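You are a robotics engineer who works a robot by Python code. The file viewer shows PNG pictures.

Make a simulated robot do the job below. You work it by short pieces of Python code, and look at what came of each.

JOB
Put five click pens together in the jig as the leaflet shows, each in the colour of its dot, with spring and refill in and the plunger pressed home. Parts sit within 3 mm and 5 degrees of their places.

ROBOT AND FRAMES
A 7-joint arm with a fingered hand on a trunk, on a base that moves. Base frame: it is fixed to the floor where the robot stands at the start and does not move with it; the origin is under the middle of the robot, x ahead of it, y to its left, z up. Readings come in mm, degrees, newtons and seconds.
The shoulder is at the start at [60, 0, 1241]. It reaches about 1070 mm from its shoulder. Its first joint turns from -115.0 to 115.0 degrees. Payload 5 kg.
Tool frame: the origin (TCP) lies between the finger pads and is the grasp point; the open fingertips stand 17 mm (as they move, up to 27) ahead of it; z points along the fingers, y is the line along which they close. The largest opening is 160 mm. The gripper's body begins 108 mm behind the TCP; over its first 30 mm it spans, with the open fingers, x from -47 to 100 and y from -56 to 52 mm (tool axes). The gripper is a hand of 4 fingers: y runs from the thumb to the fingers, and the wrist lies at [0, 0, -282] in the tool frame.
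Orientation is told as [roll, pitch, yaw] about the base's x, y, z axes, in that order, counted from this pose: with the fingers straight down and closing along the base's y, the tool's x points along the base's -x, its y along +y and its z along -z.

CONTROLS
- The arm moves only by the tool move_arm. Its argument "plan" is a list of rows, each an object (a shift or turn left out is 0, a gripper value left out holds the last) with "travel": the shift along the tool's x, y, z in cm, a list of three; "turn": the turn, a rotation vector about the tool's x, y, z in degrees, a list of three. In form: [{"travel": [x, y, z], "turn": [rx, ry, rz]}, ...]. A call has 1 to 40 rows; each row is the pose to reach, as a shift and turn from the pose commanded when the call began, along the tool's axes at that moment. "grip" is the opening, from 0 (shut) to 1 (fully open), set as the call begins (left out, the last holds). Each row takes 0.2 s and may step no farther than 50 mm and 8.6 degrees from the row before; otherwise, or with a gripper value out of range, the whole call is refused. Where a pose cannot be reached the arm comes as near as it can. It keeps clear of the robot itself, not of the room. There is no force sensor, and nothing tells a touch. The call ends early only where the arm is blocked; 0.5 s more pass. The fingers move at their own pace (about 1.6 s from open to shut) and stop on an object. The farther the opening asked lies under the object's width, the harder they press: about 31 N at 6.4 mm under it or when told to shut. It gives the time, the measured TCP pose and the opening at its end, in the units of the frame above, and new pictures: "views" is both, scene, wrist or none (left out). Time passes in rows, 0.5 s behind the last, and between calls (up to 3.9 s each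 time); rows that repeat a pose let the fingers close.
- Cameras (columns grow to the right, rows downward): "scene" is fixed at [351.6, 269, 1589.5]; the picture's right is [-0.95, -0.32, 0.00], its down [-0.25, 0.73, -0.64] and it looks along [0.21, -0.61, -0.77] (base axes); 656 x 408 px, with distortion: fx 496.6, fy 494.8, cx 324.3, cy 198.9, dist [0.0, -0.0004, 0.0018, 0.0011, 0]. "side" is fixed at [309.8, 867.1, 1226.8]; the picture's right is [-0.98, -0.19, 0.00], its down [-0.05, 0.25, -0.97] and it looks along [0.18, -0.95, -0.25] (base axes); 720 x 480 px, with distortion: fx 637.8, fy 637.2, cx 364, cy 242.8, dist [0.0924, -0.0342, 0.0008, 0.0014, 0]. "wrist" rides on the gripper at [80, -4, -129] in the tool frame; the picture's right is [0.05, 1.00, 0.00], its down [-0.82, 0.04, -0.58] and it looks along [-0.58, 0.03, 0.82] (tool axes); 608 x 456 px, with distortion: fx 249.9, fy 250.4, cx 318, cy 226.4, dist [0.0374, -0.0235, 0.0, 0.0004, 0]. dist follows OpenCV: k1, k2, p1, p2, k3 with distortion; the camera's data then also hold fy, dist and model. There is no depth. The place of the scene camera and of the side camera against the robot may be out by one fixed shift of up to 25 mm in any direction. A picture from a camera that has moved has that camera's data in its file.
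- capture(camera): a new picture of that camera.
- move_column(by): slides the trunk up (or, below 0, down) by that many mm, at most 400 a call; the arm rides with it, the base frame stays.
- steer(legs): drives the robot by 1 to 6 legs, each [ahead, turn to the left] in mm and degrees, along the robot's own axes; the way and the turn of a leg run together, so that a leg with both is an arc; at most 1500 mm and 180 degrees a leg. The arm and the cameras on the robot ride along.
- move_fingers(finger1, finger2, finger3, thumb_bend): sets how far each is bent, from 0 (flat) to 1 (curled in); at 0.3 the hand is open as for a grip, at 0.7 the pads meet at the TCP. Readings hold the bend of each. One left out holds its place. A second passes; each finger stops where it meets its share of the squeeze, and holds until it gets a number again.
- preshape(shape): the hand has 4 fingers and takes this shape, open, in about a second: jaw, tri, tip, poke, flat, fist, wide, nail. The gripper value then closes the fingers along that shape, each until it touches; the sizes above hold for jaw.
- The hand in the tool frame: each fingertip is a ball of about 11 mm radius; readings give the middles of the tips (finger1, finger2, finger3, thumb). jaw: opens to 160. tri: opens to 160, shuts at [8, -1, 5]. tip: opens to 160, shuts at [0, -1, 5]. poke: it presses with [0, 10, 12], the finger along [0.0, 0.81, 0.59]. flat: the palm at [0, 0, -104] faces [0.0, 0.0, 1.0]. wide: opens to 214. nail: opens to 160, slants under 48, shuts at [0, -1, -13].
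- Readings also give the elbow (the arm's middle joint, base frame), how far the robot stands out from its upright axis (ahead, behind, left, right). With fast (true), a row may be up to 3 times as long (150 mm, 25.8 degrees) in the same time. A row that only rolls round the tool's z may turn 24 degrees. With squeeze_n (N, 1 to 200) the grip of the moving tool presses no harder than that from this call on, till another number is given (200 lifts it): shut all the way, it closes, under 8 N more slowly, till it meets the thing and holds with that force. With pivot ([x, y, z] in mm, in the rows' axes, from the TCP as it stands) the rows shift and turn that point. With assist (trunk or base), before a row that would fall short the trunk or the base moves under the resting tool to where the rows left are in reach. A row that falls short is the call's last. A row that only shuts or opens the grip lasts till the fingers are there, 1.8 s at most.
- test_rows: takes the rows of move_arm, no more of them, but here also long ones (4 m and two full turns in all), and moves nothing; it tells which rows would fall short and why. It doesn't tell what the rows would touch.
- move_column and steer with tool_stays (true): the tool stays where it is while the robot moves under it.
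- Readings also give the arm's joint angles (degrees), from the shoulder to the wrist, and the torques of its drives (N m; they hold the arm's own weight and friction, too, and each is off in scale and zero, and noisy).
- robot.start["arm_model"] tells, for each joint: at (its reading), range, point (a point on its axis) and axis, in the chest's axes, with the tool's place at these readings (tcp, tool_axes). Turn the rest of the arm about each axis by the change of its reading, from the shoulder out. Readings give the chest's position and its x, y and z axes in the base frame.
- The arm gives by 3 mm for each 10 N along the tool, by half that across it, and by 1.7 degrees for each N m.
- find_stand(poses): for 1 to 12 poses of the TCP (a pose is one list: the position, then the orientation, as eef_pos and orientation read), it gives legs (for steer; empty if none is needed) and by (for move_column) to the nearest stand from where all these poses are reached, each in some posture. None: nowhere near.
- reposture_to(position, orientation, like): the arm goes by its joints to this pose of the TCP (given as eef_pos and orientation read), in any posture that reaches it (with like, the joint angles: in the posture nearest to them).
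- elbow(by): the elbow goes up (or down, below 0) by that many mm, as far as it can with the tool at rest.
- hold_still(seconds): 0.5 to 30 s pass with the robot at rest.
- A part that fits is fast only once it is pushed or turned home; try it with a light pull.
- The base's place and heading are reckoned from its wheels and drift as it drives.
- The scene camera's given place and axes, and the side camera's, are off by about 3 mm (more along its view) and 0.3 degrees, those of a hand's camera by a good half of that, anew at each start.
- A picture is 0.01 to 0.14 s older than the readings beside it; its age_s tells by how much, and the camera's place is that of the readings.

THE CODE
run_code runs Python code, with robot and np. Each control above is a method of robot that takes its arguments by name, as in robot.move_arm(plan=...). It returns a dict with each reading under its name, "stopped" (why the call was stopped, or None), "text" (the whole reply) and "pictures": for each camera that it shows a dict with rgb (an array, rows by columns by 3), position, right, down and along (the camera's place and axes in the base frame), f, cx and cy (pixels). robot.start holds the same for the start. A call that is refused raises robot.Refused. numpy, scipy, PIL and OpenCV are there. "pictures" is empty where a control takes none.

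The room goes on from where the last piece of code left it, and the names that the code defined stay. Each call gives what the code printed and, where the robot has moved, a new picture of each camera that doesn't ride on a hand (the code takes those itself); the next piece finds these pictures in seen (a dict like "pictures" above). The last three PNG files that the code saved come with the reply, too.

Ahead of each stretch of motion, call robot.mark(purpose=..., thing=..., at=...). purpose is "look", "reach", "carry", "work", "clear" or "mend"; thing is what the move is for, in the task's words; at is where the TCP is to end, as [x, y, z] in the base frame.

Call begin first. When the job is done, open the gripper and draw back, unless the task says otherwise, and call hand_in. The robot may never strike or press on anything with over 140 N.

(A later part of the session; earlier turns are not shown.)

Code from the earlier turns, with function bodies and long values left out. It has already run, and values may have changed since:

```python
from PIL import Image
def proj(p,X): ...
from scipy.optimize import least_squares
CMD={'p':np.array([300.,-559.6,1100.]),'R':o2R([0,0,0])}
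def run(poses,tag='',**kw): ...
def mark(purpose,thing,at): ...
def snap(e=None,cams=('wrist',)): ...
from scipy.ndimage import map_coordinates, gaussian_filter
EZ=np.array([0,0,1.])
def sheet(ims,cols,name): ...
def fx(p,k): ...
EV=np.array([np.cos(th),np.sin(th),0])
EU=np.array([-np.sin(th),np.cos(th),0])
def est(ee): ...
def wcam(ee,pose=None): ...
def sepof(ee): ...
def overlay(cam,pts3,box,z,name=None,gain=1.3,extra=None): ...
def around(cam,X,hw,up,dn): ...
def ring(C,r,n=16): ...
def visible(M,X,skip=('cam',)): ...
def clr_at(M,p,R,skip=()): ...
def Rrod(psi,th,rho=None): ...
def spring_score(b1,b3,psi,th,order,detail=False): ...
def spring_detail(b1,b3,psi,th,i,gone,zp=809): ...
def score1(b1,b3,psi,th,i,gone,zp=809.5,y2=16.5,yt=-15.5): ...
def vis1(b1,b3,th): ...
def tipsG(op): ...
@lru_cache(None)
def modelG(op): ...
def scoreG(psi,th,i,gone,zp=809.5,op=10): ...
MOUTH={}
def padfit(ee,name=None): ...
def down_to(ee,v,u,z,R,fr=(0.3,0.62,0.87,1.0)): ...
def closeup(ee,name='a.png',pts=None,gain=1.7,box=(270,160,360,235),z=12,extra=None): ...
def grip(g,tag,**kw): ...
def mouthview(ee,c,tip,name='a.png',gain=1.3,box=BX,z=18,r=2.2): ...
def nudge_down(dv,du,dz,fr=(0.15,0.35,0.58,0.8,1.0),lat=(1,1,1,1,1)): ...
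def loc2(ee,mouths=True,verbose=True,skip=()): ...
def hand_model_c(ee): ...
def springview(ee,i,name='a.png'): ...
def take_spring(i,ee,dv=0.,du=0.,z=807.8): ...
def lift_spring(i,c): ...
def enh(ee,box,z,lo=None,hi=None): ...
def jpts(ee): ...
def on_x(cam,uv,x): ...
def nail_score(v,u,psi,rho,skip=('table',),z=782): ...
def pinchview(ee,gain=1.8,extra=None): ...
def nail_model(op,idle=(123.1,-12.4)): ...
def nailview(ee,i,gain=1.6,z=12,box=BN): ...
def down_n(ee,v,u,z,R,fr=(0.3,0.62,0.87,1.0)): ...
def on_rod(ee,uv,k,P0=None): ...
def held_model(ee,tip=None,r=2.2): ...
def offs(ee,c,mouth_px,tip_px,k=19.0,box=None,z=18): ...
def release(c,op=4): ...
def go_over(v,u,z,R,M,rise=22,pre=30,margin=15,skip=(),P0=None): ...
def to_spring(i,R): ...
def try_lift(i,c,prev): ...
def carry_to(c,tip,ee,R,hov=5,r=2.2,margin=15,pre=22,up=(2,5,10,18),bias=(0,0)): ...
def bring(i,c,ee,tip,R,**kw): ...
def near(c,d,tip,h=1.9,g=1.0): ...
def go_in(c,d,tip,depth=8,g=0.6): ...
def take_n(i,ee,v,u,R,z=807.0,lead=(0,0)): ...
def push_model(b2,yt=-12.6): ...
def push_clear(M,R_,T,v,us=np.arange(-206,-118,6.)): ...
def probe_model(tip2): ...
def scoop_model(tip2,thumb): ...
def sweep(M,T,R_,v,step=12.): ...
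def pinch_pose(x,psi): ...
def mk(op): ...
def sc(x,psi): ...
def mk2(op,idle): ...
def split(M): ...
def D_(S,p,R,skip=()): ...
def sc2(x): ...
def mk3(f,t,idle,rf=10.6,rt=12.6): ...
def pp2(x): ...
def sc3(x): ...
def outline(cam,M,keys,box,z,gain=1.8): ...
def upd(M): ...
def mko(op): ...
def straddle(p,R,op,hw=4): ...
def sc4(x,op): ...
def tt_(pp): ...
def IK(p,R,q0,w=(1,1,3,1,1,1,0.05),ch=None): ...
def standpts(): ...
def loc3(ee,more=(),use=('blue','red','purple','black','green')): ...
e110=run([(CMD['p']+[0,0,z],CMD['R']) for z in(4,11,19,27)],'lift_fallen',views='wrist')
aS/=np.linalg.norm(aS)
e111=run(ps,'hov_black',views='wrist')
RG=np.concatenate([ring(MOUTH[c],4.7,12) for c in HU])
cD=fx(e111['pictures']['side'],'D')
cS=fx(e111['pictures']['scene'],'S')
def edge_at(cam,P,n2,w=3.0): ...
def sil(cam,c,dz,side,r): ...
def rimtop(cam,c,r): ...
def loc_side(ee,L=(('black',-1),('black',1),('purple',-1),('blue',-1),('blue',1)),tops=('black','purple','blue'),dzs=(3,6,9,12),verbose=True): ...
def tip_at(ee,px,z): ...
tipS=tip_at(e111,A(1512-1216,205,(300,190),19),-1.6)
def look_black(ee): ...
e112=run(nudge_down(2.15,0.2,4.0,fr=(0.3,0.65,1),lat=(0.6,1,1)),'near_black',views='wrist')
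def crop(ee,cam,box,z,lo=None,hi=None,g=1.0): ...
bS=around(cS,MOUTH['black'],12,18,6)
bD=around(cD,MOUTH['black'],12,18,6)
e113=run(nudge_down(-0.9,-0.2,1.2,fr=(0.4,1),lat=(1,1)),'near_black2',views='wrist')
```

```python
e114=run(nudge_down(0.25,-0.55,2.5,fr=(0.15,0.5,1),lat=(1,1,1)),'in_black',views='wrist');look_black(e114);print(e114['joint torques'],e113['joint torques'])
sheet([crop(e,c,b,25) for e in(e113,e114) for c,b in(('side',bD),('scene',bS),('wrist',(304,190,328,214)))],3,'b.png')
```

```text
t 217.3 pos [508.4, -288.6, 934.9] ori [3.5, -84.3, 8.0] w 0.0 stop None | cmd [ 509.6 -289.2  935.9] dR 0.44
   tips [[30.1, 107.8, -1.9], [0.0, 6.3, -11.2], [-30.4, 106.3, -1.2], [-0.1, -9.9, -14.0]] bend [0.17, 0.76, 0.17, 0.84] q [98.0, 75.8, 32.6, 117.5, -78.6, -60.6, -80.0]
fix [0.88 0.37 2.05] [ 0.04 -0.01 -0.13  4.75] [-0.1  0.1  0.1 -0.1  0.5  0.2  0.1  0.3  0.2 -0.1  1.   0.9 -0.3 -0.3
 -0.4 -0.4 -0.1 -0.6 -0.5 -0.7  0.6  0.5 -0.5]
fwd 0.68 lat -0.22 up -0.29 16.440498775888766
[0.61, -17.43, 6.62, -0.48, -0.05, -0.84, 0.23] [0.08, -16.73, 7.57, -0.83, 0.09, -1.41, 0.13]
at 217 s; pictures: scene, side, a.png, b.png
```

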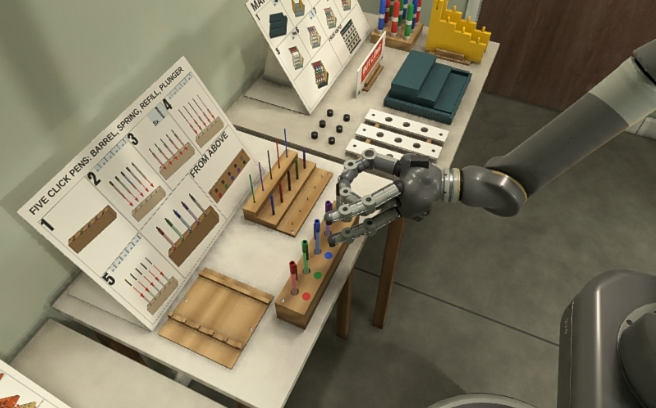

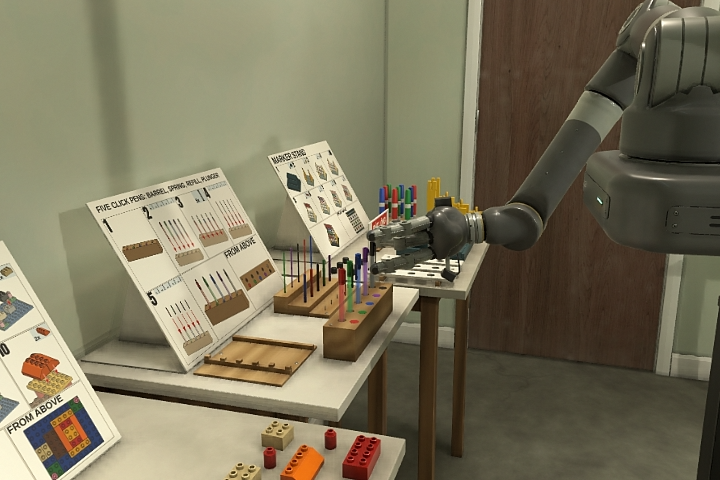

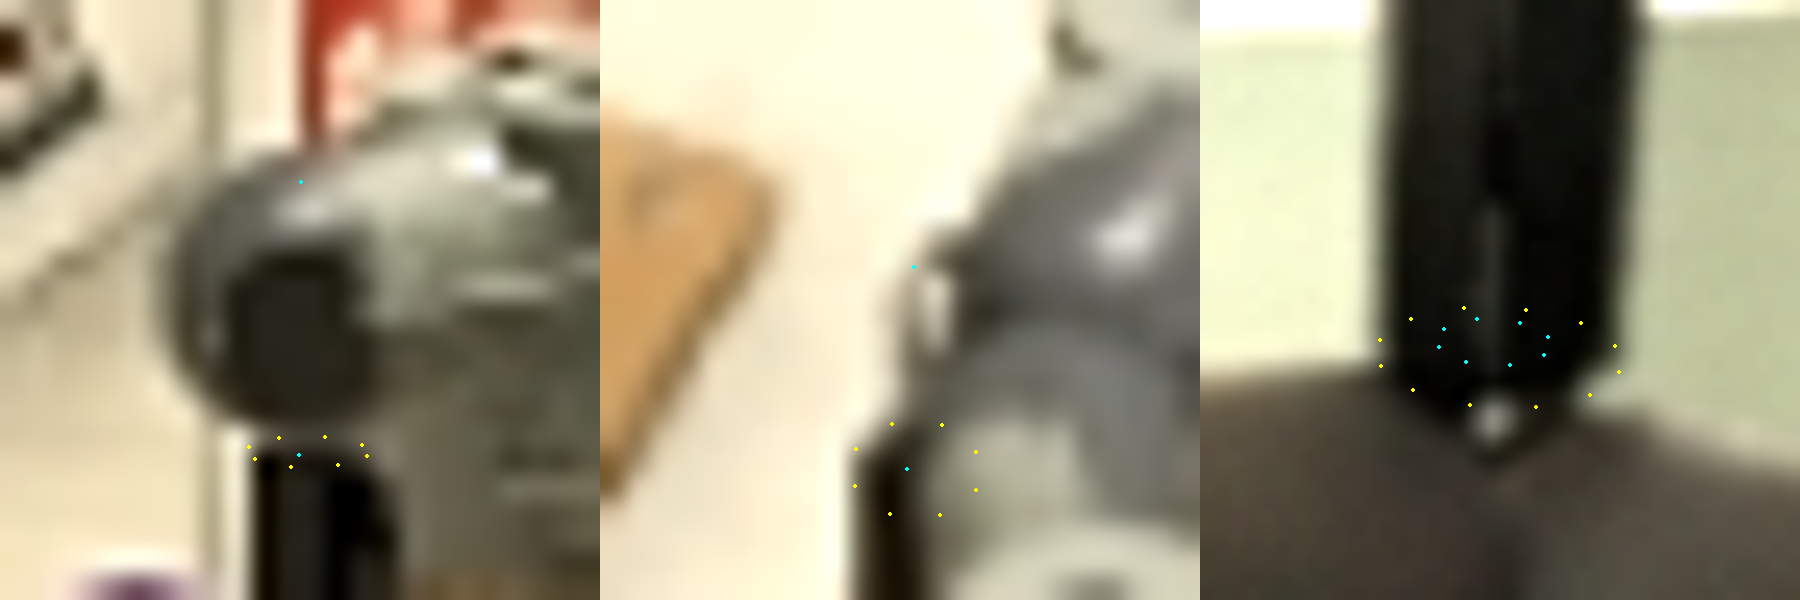

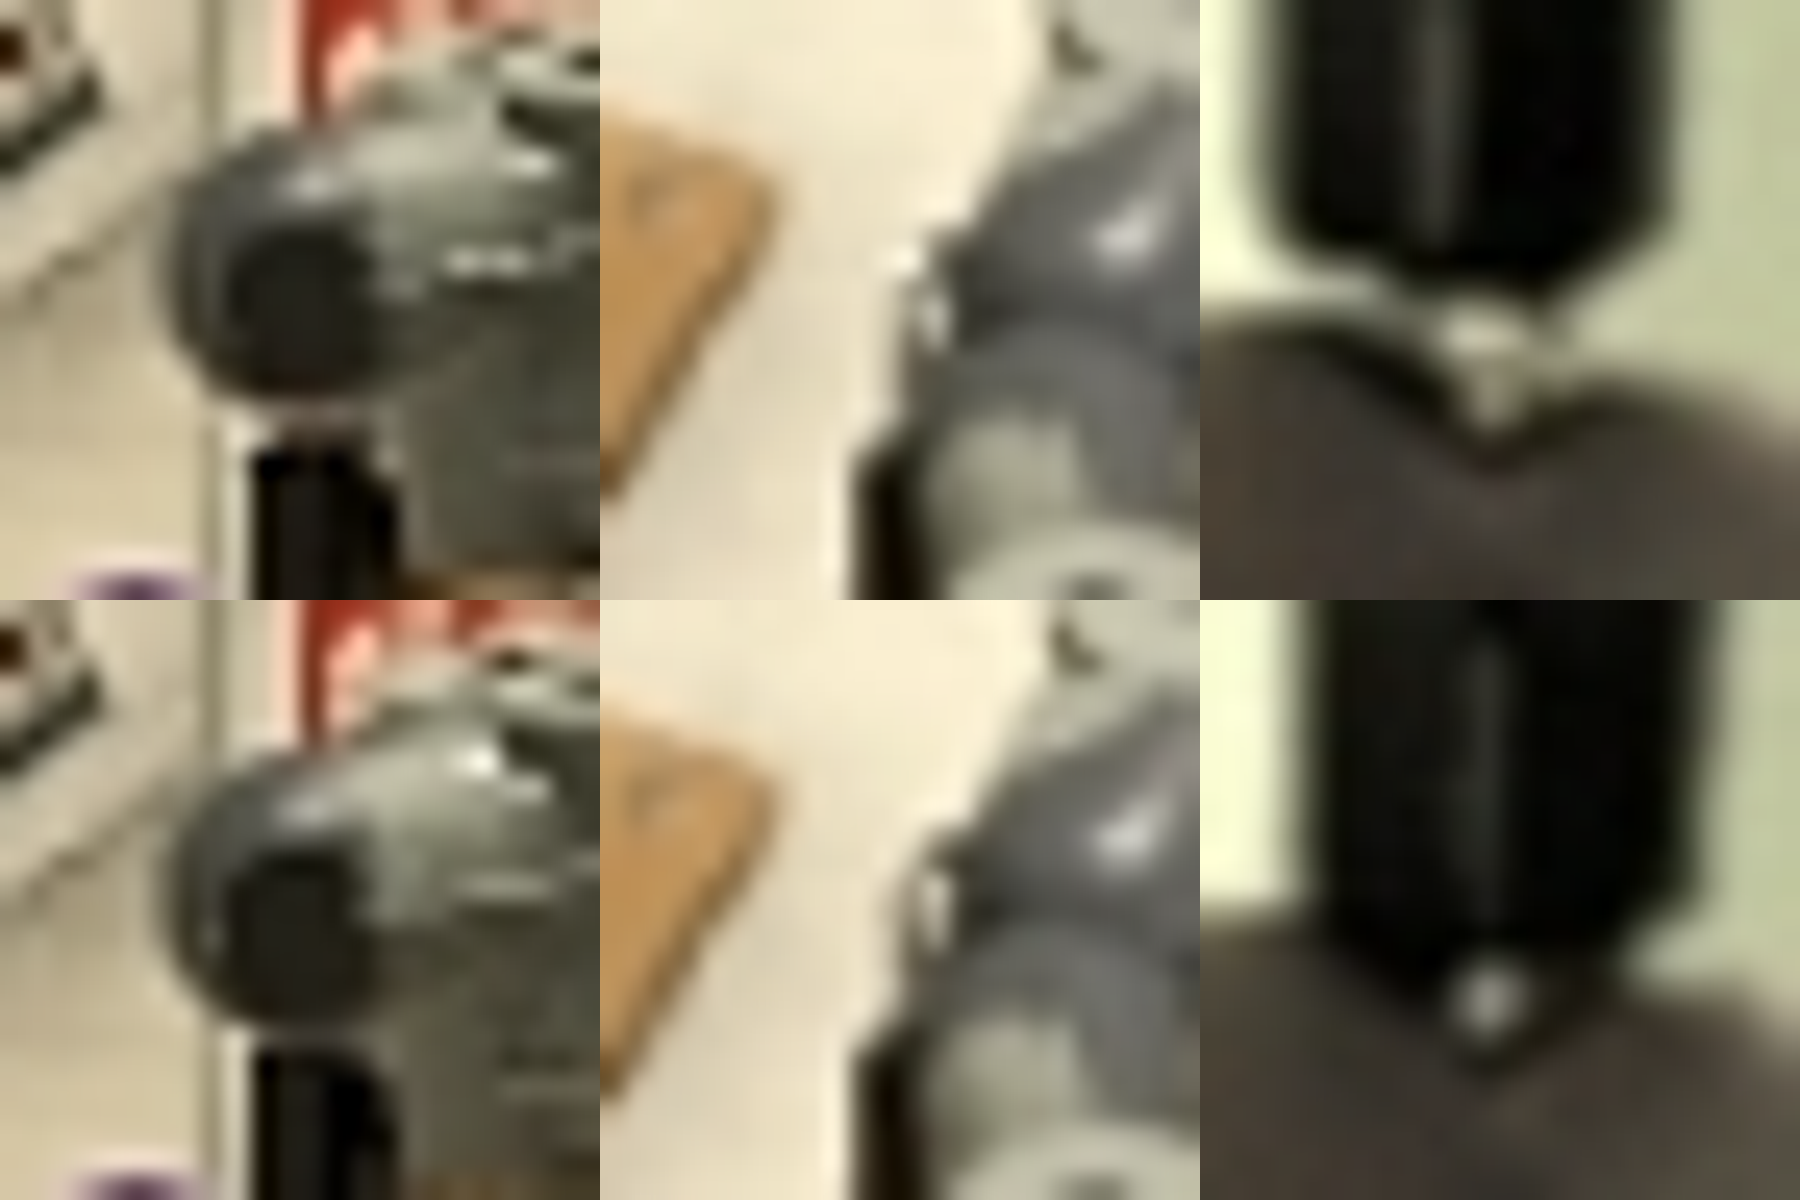

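```python
from scipy.ndimage import shift as ndshift
def regi(ea,eb,cam,box,guess=(0,0),sig=0.7):
    a=gaussian_filter(ea['pictures'][cam]['rgb'].astype(float),(sig,sig,0));b=gaussian_filter(eb['pictures'][cam]['rgb'].astype(float),(sig,sig,0))
    Y,X=np.mgrid[box[1]:box[3],box[0]:box[2]]
    def f(x):
        return np.concatenate([(map_coordinates(b[...,k],[Y+x[1],X+x[0]],order=3)*x[2]-a[Y,X,k]).ravel() for k in range(3)])
    s=least_squares(f,[*guess,1.0],loss='soft_l1',f_scale=4);return s.x[:2],np.median(np.abs(s.fun))
hd=np.cos(np.radians(17))*EV+np.sin(np.radians(17))*EU;lt=np.cross(EZ,hd);B3=np.array([hd,lt,EZ])
t,R=e114['pose'];Pth=t+R@np.array([-12,-30,-18.]);q=proj(cS,Pth);print(q)
boxS=(int(q[0])-7,int(q[1])-9,int(q[0])+9,int(q[1])+5)
JS=np.array([proj(cS,Pth+b)-proj(cS,Pth) for b in B3]).T;print(np.round(JS,3))
for ee in(e111,e112,e113):
    d,res=regi(e114,ee,'scene',boxS);tt,RR=ee['pose'];dv=B3@(tt+RR@np.array([-12,-30,-18.])-Pth);te,Re=est(ee);t4,R4=est(e114)
    de=B3@(te+Re@tipS-t4-R4@tipS)
    fw=(d[0]-JS[0,1]*dv[1]-JS[0,2]*dv[2])/JS[0,0]
    print(ee['tag'],np.round(d,2),round(res,1),'wrist',np.round(dv,2),'pred px',np.round(JS@dv,2),'joints',np.round(de,2),'fwd by scene %.2f'%fw)
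for ee in(e111,e112,e113,e114):
    te,Re=est(ee);print(np.round(B3@(te+Re@tipS-MOUTH['black']),2),np.round(B3@(ee['pose'][0]+ee['pose'][1]@tipS-MOUTH['black']),2),ee['joint torques'])
    print(np.round(ee['pictures']['scene']['rgb'][bS[1]+8:bS[1]+24,bS[0]+8:bS[0]+18].mean(2)).astype(int)) if ee is e114 else None
```

```text
[347.717231   164.92064861]
[[-0.552 -0.056  0.02 ]
 [-0.052  0.396 -0.384]]
hov_black [ 0.61 -1.82] 11.3 wrist [-2.51  0.79  7.03] pred px [ 1.48 -2.25] joints [-2.07  1.62  8.44] fwd by scene -0.93
near_black [-1.11 -0.87] 4.8 wrist [0.65 0.07 2.44] pred px [-0.31 -0.94] joints [1.27 1.45 3.62] fwd by scene 2.10
near_black2 [-0.05 -0.04] 0.8 wrist [-0.66  0.94  1.39] pred px [ 0.34 -0.12] joints [-0.19  1.61  2.22] fwd by scene 0.05
[-2.34  1.3   6.1 ] [-1.86  0.6   6.75] [0.55, -15.73, 9.65, 0.7, 0.07, -1.5, 0.03]
[0.99 1.13 1.28] [ 1.25 -0.07  2.21] [0.01, -16.36, 7.13, -0.4, 0.04, -1.4, -0.06]
[-0.47  1.29 -0.12] [-0.02  0.76  1.12] [0.08, -16.73, 7.57, -0.83, 0.09, -1.41, 0.13]
[-0.27 -0.32 -2.33] [ 0.68 -0.22 -0.29] [0.61, -17.43, 6.62, -0.48, -0.05, -0.84, 0.23]
[[197 199 201 203 213 215 196 106  81  87]
 [195 198 200 205 197 144 103  74  81  88]
 [193 195 198 205 165  98  55  60  73  85]
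 [196 199 202 182 140 166  67  54  62  72]
 [196 198 199 165 125 148  56  39  55  68]
 [193 198 200 171  99 123  55  60  80  87]
 [193 196 202 168  87  73  69  84  89  91]
 [192 196 204 176  94  72  77  84  87  86]
 [195 201 203 145  79  69  82 100 109  99]
 [199 205 159  76  41  68 111 136 146 133]
 [202 202  80  25  38  83 120 141 146 146]
 [206 206  65   9  40  93 110 129 142 145]
 [204 208  67   9  38  82  99 118 134 136]
 [205 209  68  14  29  71  90 114 140 150]
 [208 211  68  15  24  73 100 139 163 169]
 [210 200  63  16  21  77 139 166 171 168]]
at 217 s; pictures: none, as the robot has not moved
```

```python
e115=run(nudge_down(0.5,0.3,1.0,fr=(0.3,1),lat=(1,1)),'in_black2',views='wrist');look_black(e115);print(e115['joint torques'],e114['joint torques'])
d,res=regi(e114,e115,'scene',boxS);print(np.round(d,2),res);te,Re=est(e115);print(np.round(B3@(te+Re@tipS-MOUTH['black']),2))
print(np.round(e115['pictures']['scene']['rgb'][bS[1]+8:bS[1]+24,bS[0]+8:bS[0]+18].mean(2)).astype(int))
sheet([crop(e,c,b,25) for e in(e114,e115) for c,b in(('side',bD),('scene',bS),('wrist',(304,190,328,214)))],3,'b.png')
```

```text
t 218.2 pos [509.0, -288.4, 935.5] ori [3.8, -84.4, 7.5] w 0.0 stop None | cmd [ 510.1 -289.   934.9] dR 0.43
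   tips [[30.1, 108.8, -3.0], [0.0, 6.3, -11.2], [-29.7, 108.9, -2.7], [-0.1, -9.9, -14.0]] bend [0.15, 0.76, 0.15, 0.84] q [97.9, 75.8, 32.7, 117.6, -78.4, -60.4, -80.2]
fix [0.85 0.36 1.33] [-0.01 -0.   -0.14  4.76] [ 0.1 -0.1 -0.3 -0.2  0.2  0.2  0.4  0.2 -0.3  0.8  0.5  1.3 -0.3 -0.3
 -0.4 -0.3 -0.1 -0.6 -0.4 -0.7  1.3 -0.4 -0.7]
fwd 1.10 lat 0.16 up -0.29 16.440498775888766
[-0.19, -16.17, 7.01, -0.64, 0.11, -1.33, 0.17] [0.61, -17.43, 6.62, -0.48, -0.05, -0.84, 0.23]
[-0.62 -0.1 ] 2.1052792510076515
[ 0.18  0.06 -1.63]
[[196 198 201 207 211 205 112  80  87  92]
 [192 197 202 206 159 110  72  79  88  93]
 [191 196 207 193 109  60  59  71  84  87]
 [195 197 189 155 140  71  50  60  70  76]
 [193 195 182 172 159  66  37  53  67  71]
 [190 196 177 108 110  52  55  74  88  89]
 [190 195 184  95  53  58  82  89  92  97]
 [193 199 189 113  72  83  88  90  88  93]
 [196 207 170 103  73  80  96 103  99 101]
 [203 191  92  50  65 100 131 143 133 130]
 [202 123  36  33  75 121 146 152 151 149]
 [208 109  25  36  86 115 134 143 148 151]
 [210 113  30  27  72 104 119 137 143 143]
 [211  96  24  26  61 100 112 136 151 157]
 [215  85  22  21  50  90 130 158 169 173]
 [219  85  22  21  51 105 167 174 172 161]]
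at 218 s; pictures: scene, side, a.png, b.png
```

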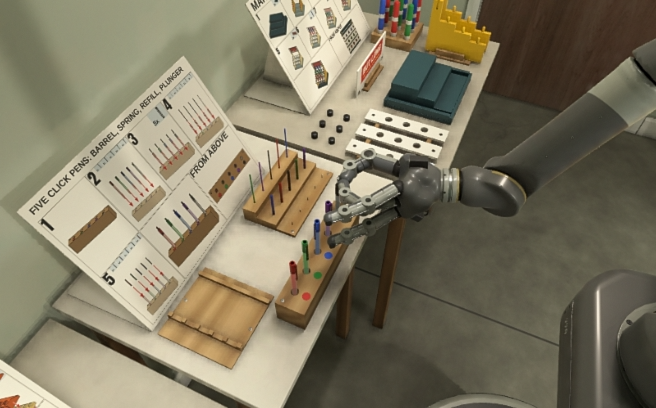

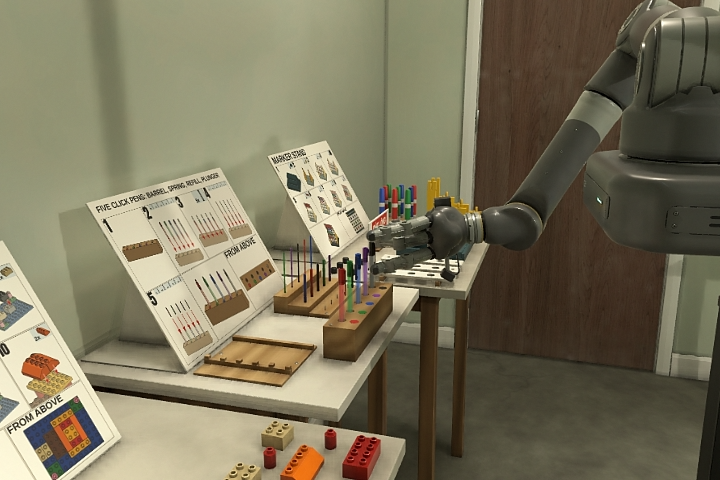

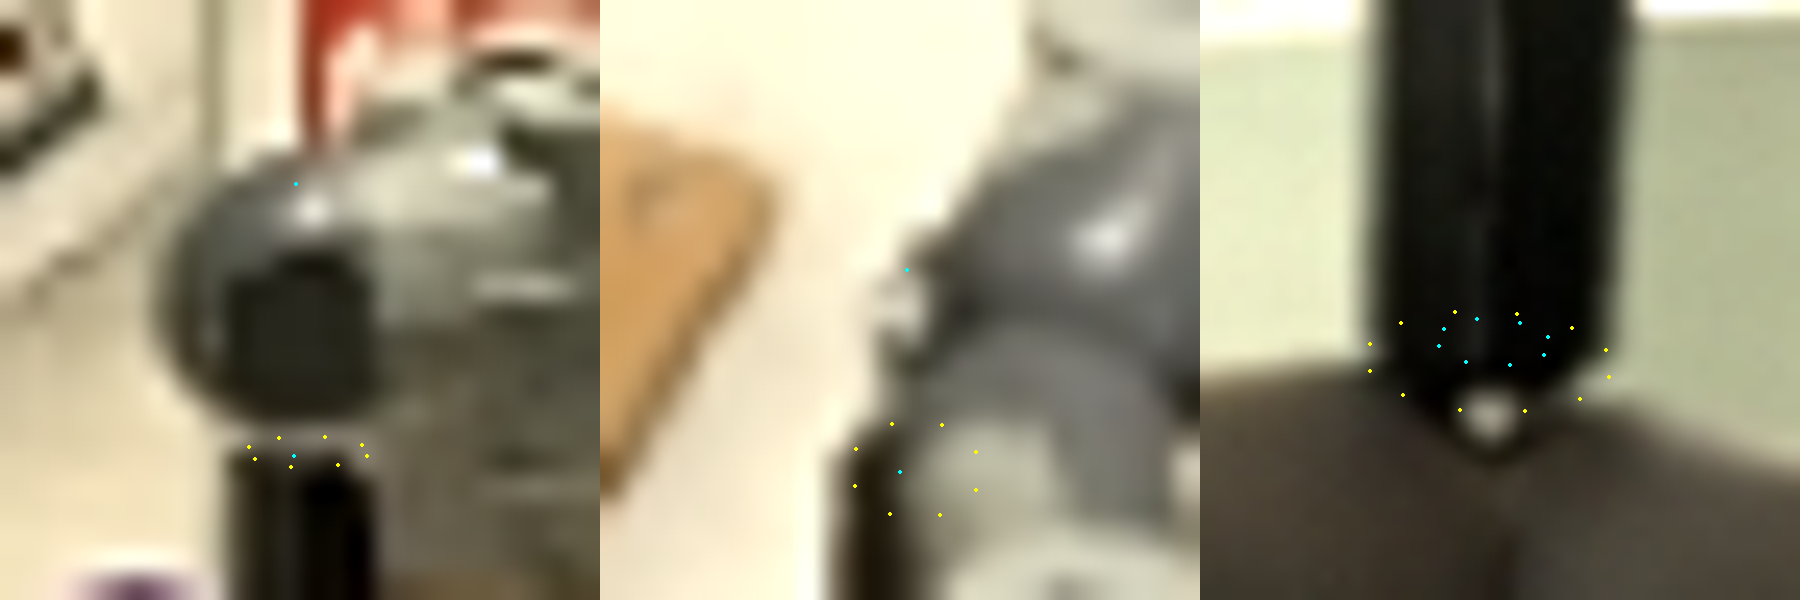

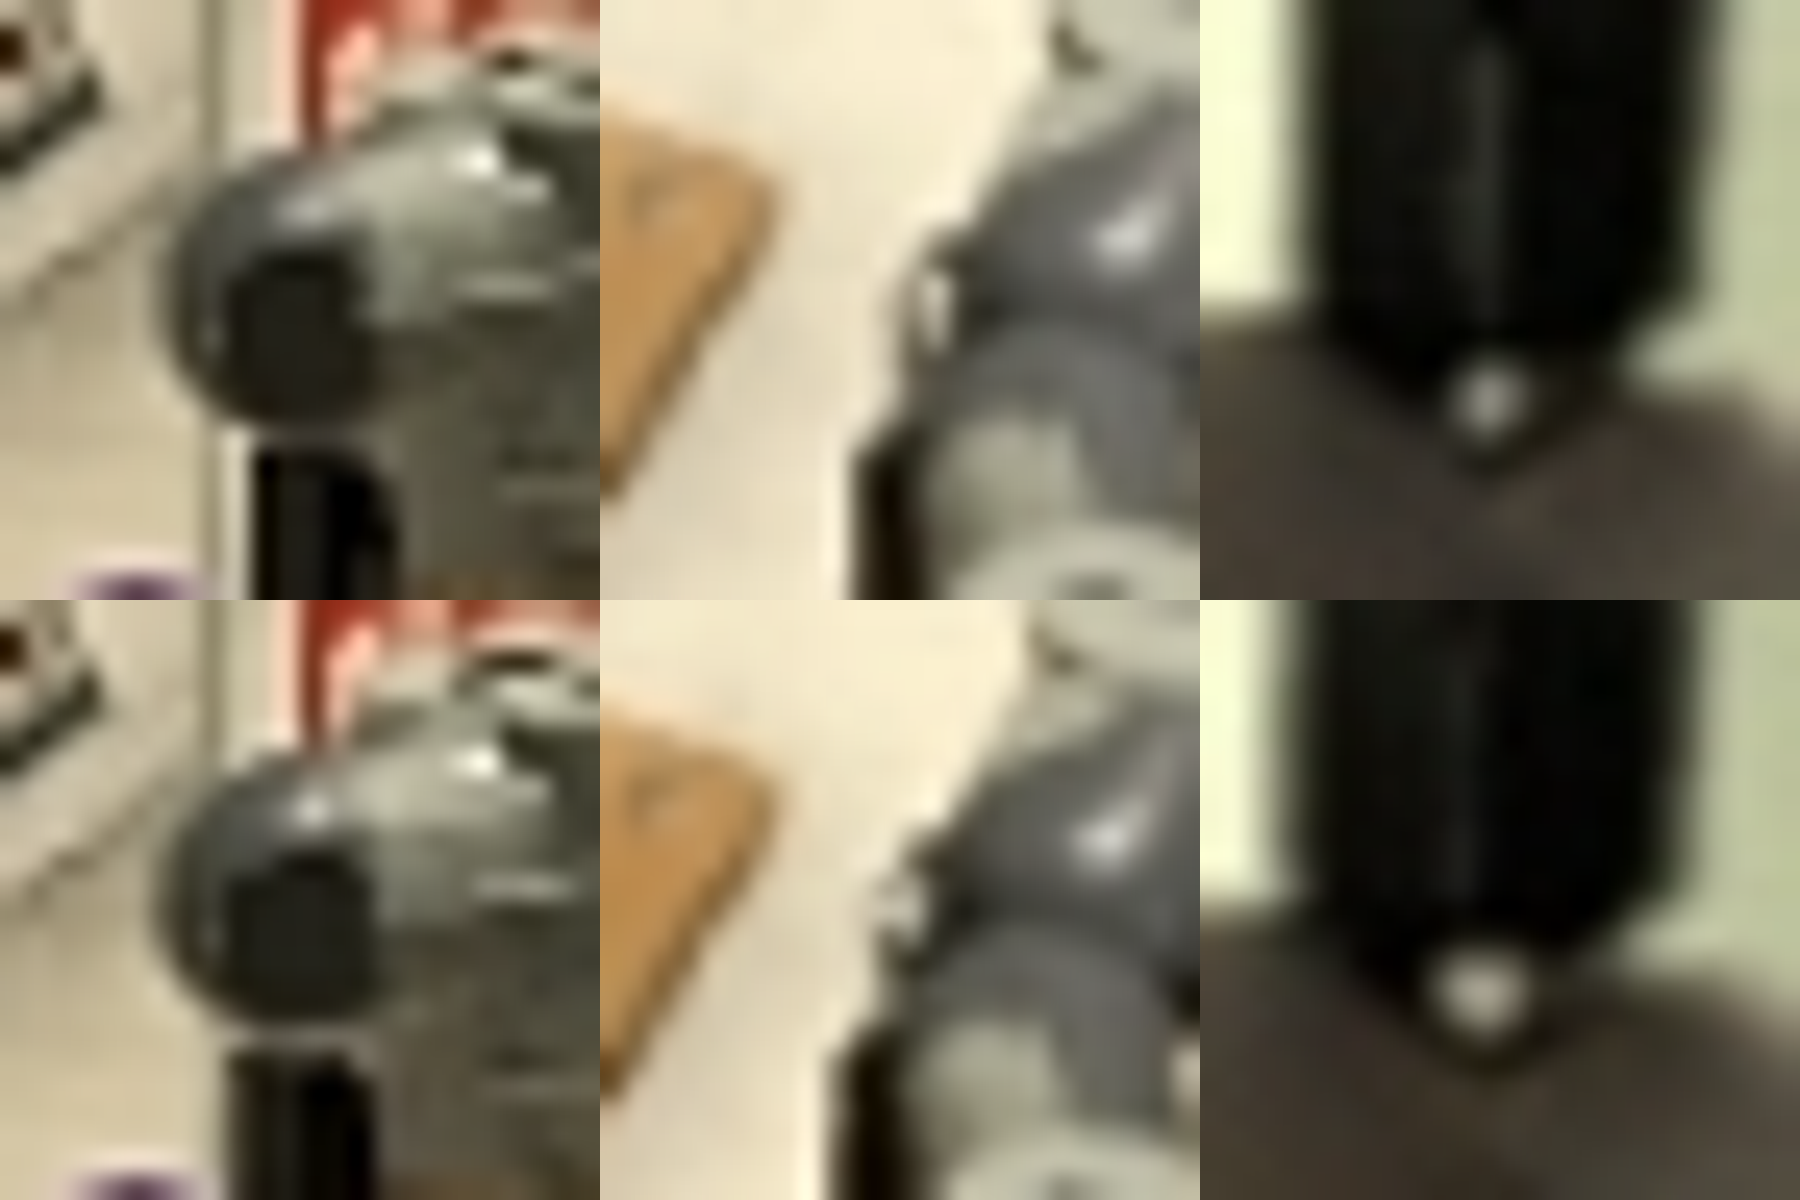

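```python
for nm,bx in(('thumb',(268,210,300,255)),('finger',(330,212,358,250)),('seam',(306,214,326,246)),('thumb disc',(235,198,268,222)),('finger disc',(365,204,398,228))):
    print(nm,[np.round(regi(e112,ee,'wrist',bx)[0],2).tolist() for ee in(e111,e113,e114,e115)])
sheet([crop(e,'wrist',(303,194,329,216),23,5,190,0.6) for e in(e110,e111,e112,e113,e114,e115)],3,'a.png')
for e in(e112,e113,e114,e115):print(e['tag']);print(np.round(e['pictures']['wrist']['rgb'][200:210,309:322].mean(2)).astype(int))
```

```text
thumb [[-0.11, 0.47], [-0.06, 0.0], [-0.08, -0.01], [-0.65, -0.13]]
finger [[-1.78, 0.33], [-0.03, 0.01], [0.04, -0.1], [0.09, -0.25]]
seam [[-0.86, 0.73], [-0.06, -0.0], [0.07, -0.12], [-0.05, -0.44]]
thumb disc [[-0.05, 0.23], [-0.01, -0.03], [-0.05, -0.06], [-0.65, -0.06]]
finger disc [[-1.96, 0.07], [-0.09, -0.05], [0.08, -0.08], [0.09, -0.1]]
near_black
[[145 136 113  78  64  47  15   1   2  20  51  73  90]
 [141 143 131  97  65  53  33  18  16  45  84 106 114]
 [ 76  88 101  98  83  82  78  63  47  72 107 118 116]
 [ 18  29  51  67  80 102 111 101  76  80 108 115 115]
 [ 18   9  14  28  45  66  80  78  82  88  90  91  96]
 [ 29  20  10   5  15  47  81  71  60  61  48  48  59]
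 [ 32  29  22  15  15  41  70  58  34  27  25  28  33]
 [ 32  31  29  27  23  28  36  27  19  23  32  34  33]
 [ 31  31  32  32  34  31  24  23  32  36  37  36  36]
 [ 33  33  33  34  39  39  38  40  42  38  37  35  35]]
near_black2
[[ 50  41  21   6   5   2   1   2   0   4  22  48  79]
 [ 97  85  54  28  24  28  27  16  11  32  61  91 106]
 [ 60  62  60  56  61  81  77  62  43  64  94 111 115]
 [ 17  26  37  46  74 110 111  97  73  75 101 114 113]
 [ 17  10  11  21  46  73  81  76  80  84  86  89  94]
 [ 29  20  10   6  17  48  78  69  55  58  49  48  58]
 [ 33  29  23  16  14  38  67  55  29  24  21  26  33]
 [ 32  32  31  28  23  22  31  24  17  20  27  31  34]
 [ 34  33  33  36  34  28  21  21  28  29  31  33  34]
 [ 32  33  33  36  39  39  37  37  39  35  34  34  36]]
in_black
[[ 8  6  7  6  8 19 22  9  2  3  3  3  3]
 [10  7  9  6  6 11 18  7  4  3  2  1  5]
 [ 6  2  5  4  4  8 16  6  2  2  1  2 19]
 [ 7  2  2  3  2  2  7  2  2  3  3 12 47]
 [19  9  3  1  1 18 37 29 13 11 12 27 65]
 [26 19 11  4 11 46 83 61 28 17 14 25 51]
 [31 27 22 17 21 53 84 56 24 16 19 26 33]
 [32 33 30 28 27 33 44 26 17 22 30 35 34]
 [32 32 32 32 32 24 19 20 28 33 35 37 36]
 [34 33 32 34 34 32 29 36 40 38 37 38 36]]
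in_black2
[[ 8  7  8  7 12 18  7  2  2  2  2  2  6]
 [ 6  5  7  5 11 16  5  2  3  2  1  2 14]
 [ 5  3  2  4  3  6  1  0  1  1  0 12 43]
 [11  5  2  1  4 14 15 11  3  2 13 36 76]
 [17  5  1  3 26 55 59 46 21 17 31 47 72]
 [23 14  5  6 44 88 99 73 32 25 28 33 46]
 [27 23 17 11 31 68 84 57 23 20 21 24 29]
 [28 29 26 21 19 30 40 24 13 19 25 30 30]
 [29 29 30 30 25 20 17 16 23 28 30 33 32]
 [30 29 31 30 32 32 27 31 35 32 32 33 33]]
at 218 s; pictures: a.png
```

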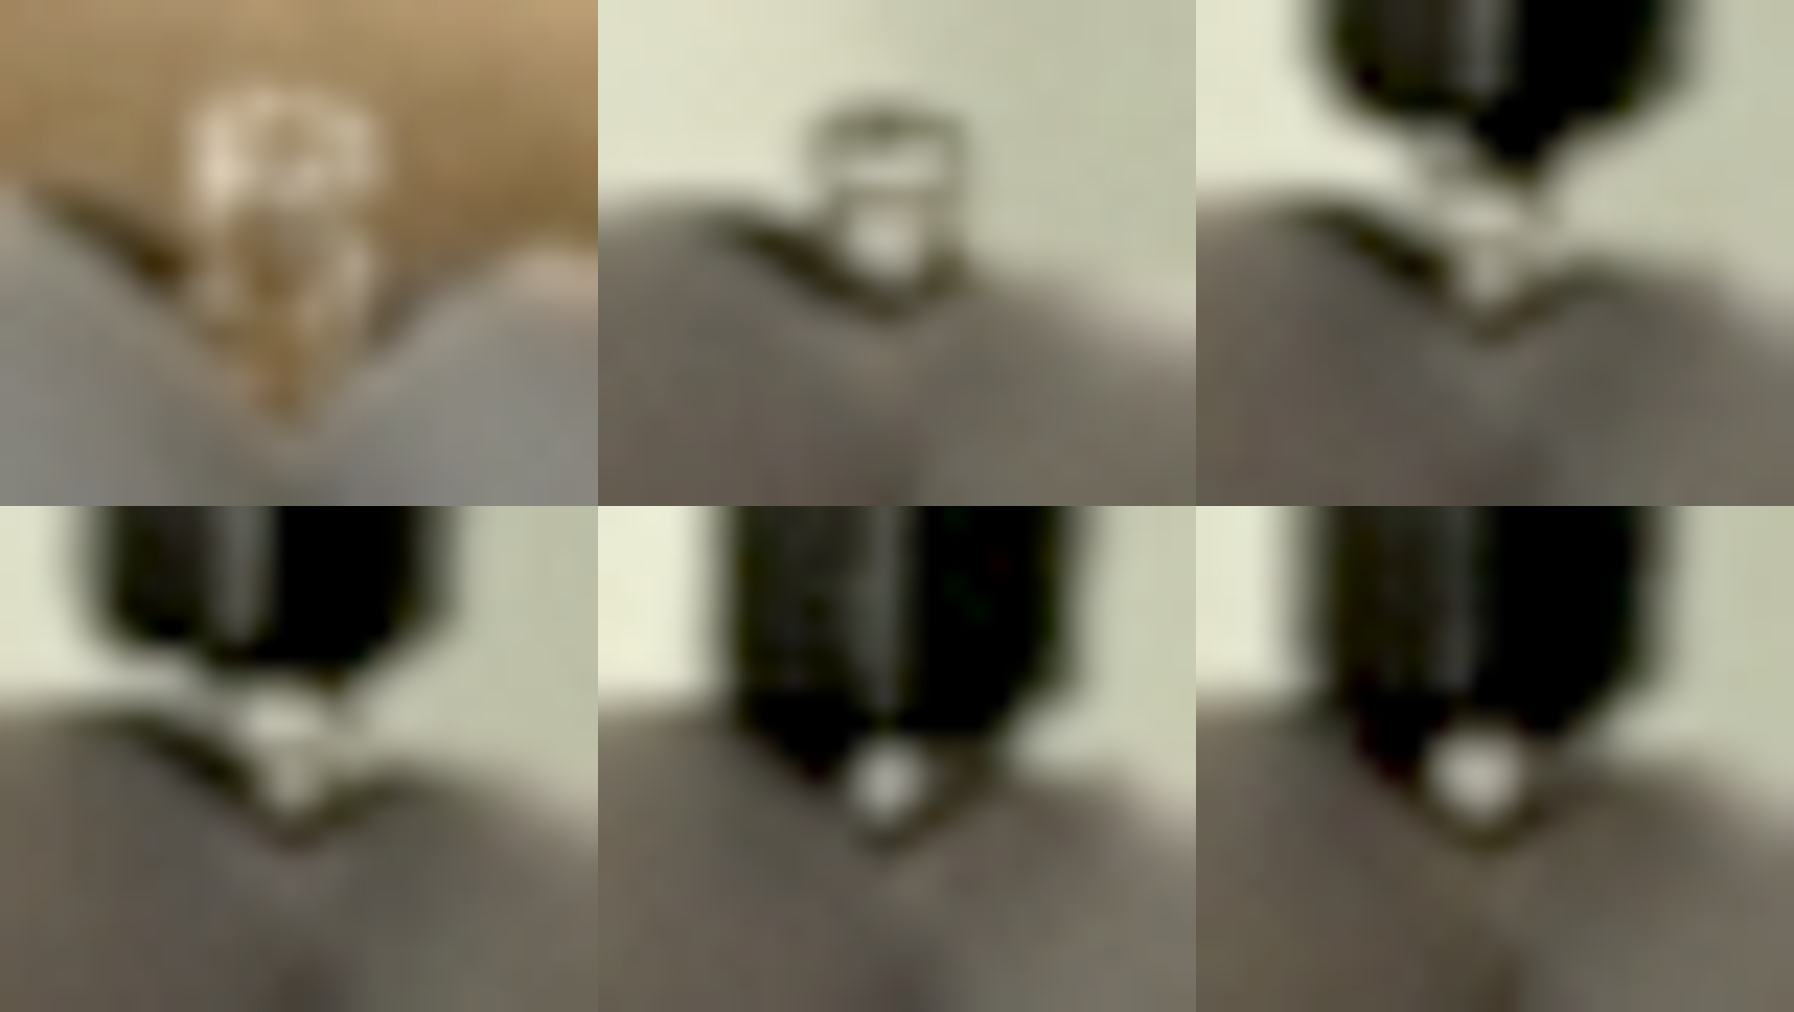

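```python
mark('clear','spring (black pen)',CMD['p']+[0,0,25])
e116=grip(4/160,'rel_black',views='wrist');look_black(e116)
sheet([Image.fromarray(np.clip(e['pictures']['wrist']['rgb'][0:260,240:400]*1.5,0,255).astype(np.uint8)).resize((640,1040),Image.LANCZOS) for e in(e115,e116)],2,'b.png')
ims=[]
for cam in('scene','side'):
    a=e115['pictures'][cam]['rgb'].astype(int);b=e116['pictures'][cam]['rgb'].astype(int);bx=(230,130,420,330) if cam=='scene' else (250,200,440,400)
    ims.append(Image.fromarray(np.clip(np.abs(a-b)*5,0,255).astype(np.uint8)).crop(bx).resize((760,800),Image.NEAREST))
sheet(ims,2,'c.png')
```

```text
t 219.3 pos [509.0, -288.3, 935.4] ori [3.8, -84.4, 7.5] w 5.0 stop None | cmd [ 510.1 -289.   934.9] dR 0.43
   tips [[30.2, 125.0, -14.9], [-0.4, 13.5, -11.8], [-30.0, 117.2, -8.2], [0.1, -15.9, -14.6]] bend [0.02, 0.73, 0.07, 0.6] q [97.9, 75.8, 32.7, 117.6, -78.4, -60.5, -80.2]
fix [1.11 0.75 1.57] [ 0.   -0.   -0.18  4.68] [ 0.6 -1.1  0.9 -1.6 -0.1  1.1 -0.4  1.7  0.8  0.5  0.1  1.2 -0.3 -0.5
 -0.4 -0.2 -0.3 -0.7 -0.7 -0.8  1.3 -0.4 -0.7]
fwd 1.47 lat 0.51 up -0.16 29.537264599146617
at 219 s; pictures: scene, side, a.png, b.png, c.png
```

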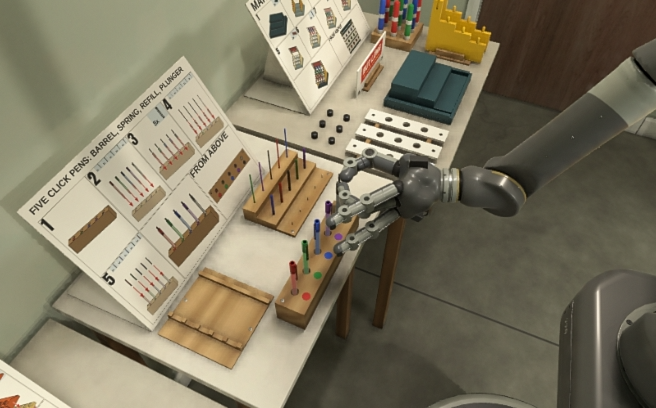

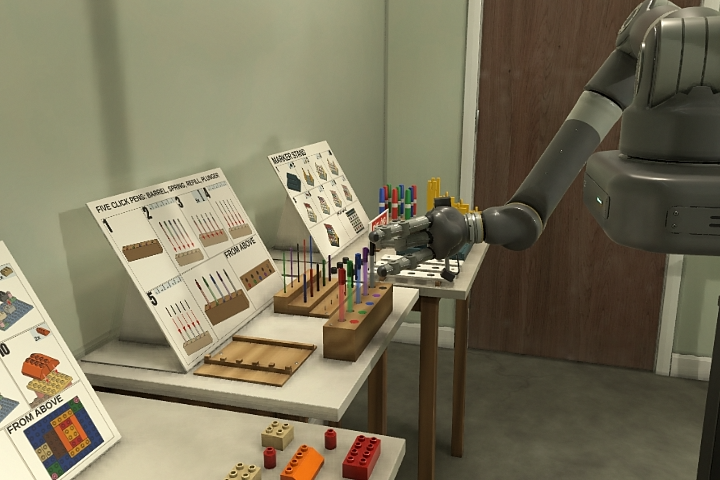

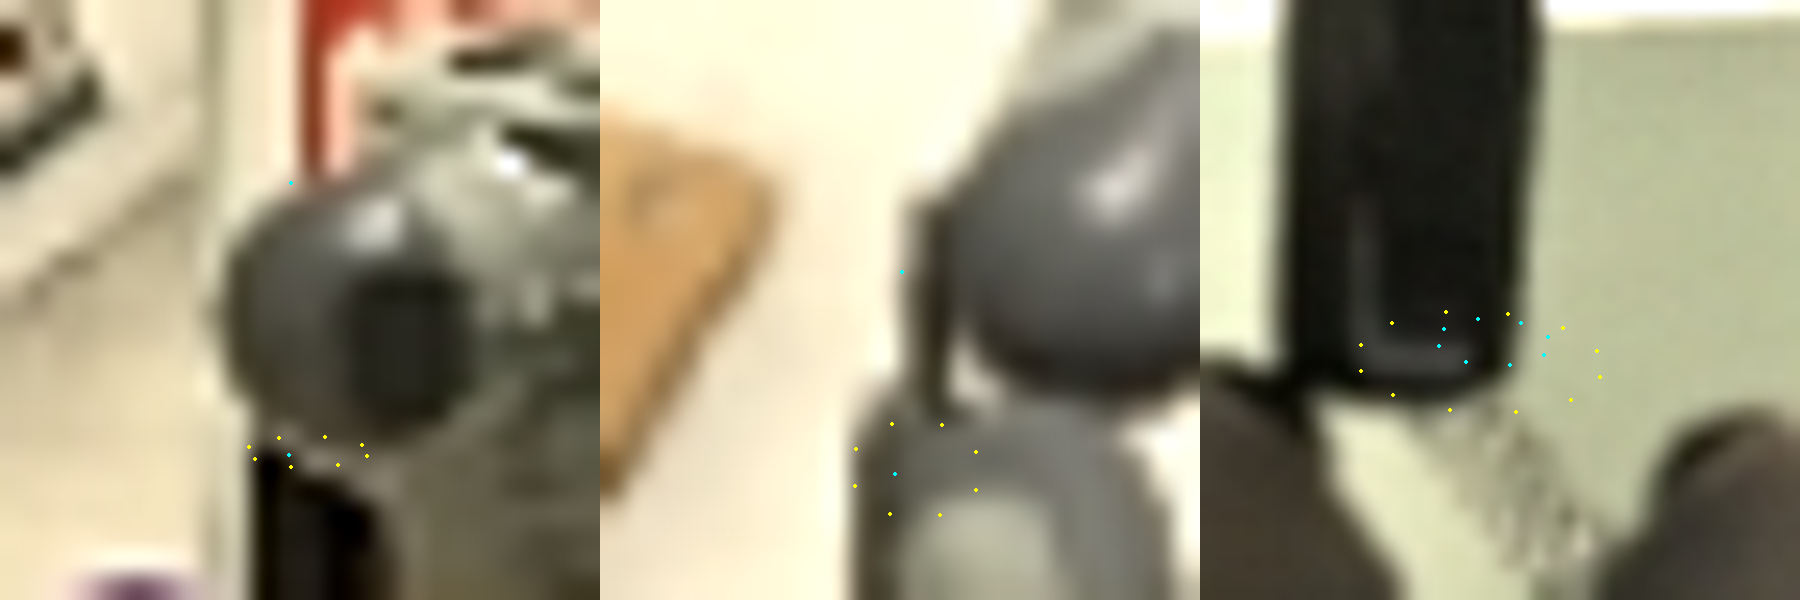

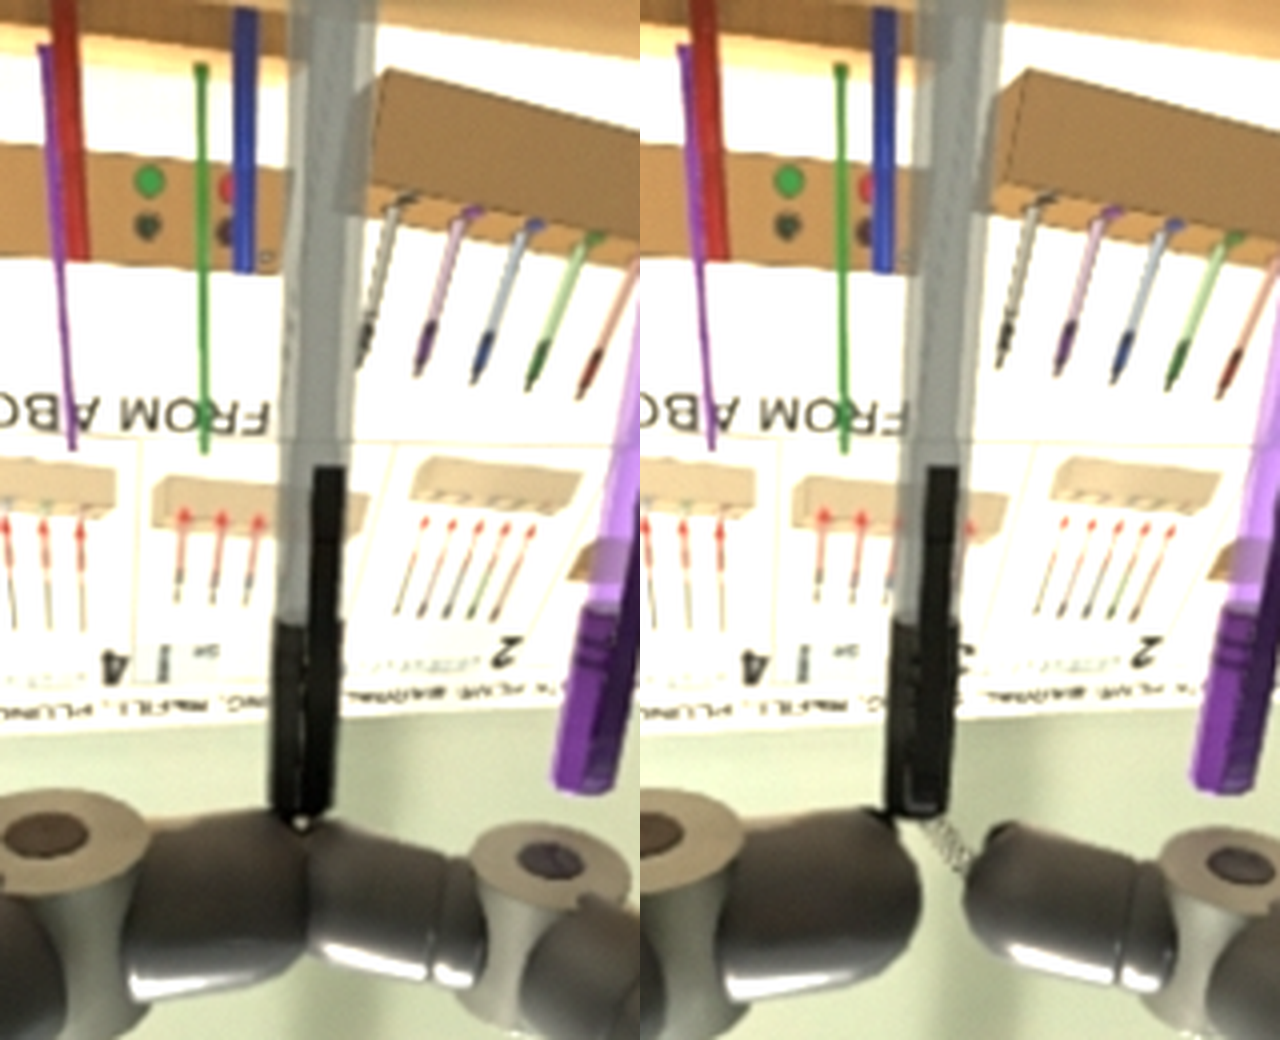

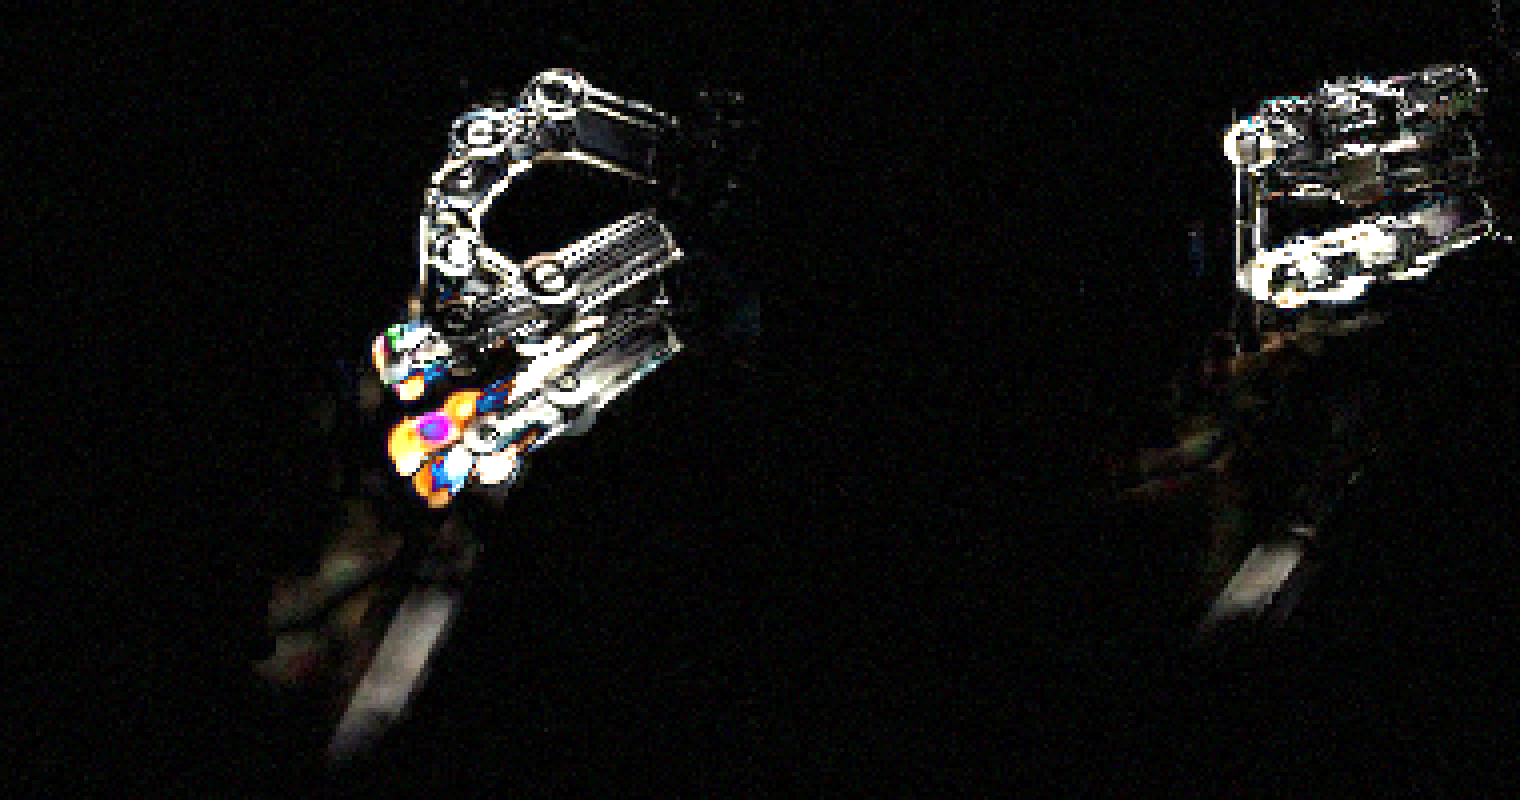

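```python
e117=dict(e116);e117['pictures']={};snap(e117,('wrist','scene','side'))
sheet([crop(e,'wrist',(290,185,345,240),17,5,190,0.7) for e in(e116,e117)],2,'a.png')
sheet([crop(e117,c,b,30,g=0.7) for c,b in(('side',(360,224,390,254)),('scene',(325,166,355,196)))],2,'b.png')
r=robot.capture(camera='wrist');print({k:v for k,v in r.items() if k not in('pictures','text')})
```

```text
{'stopped': None, 'taken': ''}
at 219 s; pictures: a.png, b.png
```

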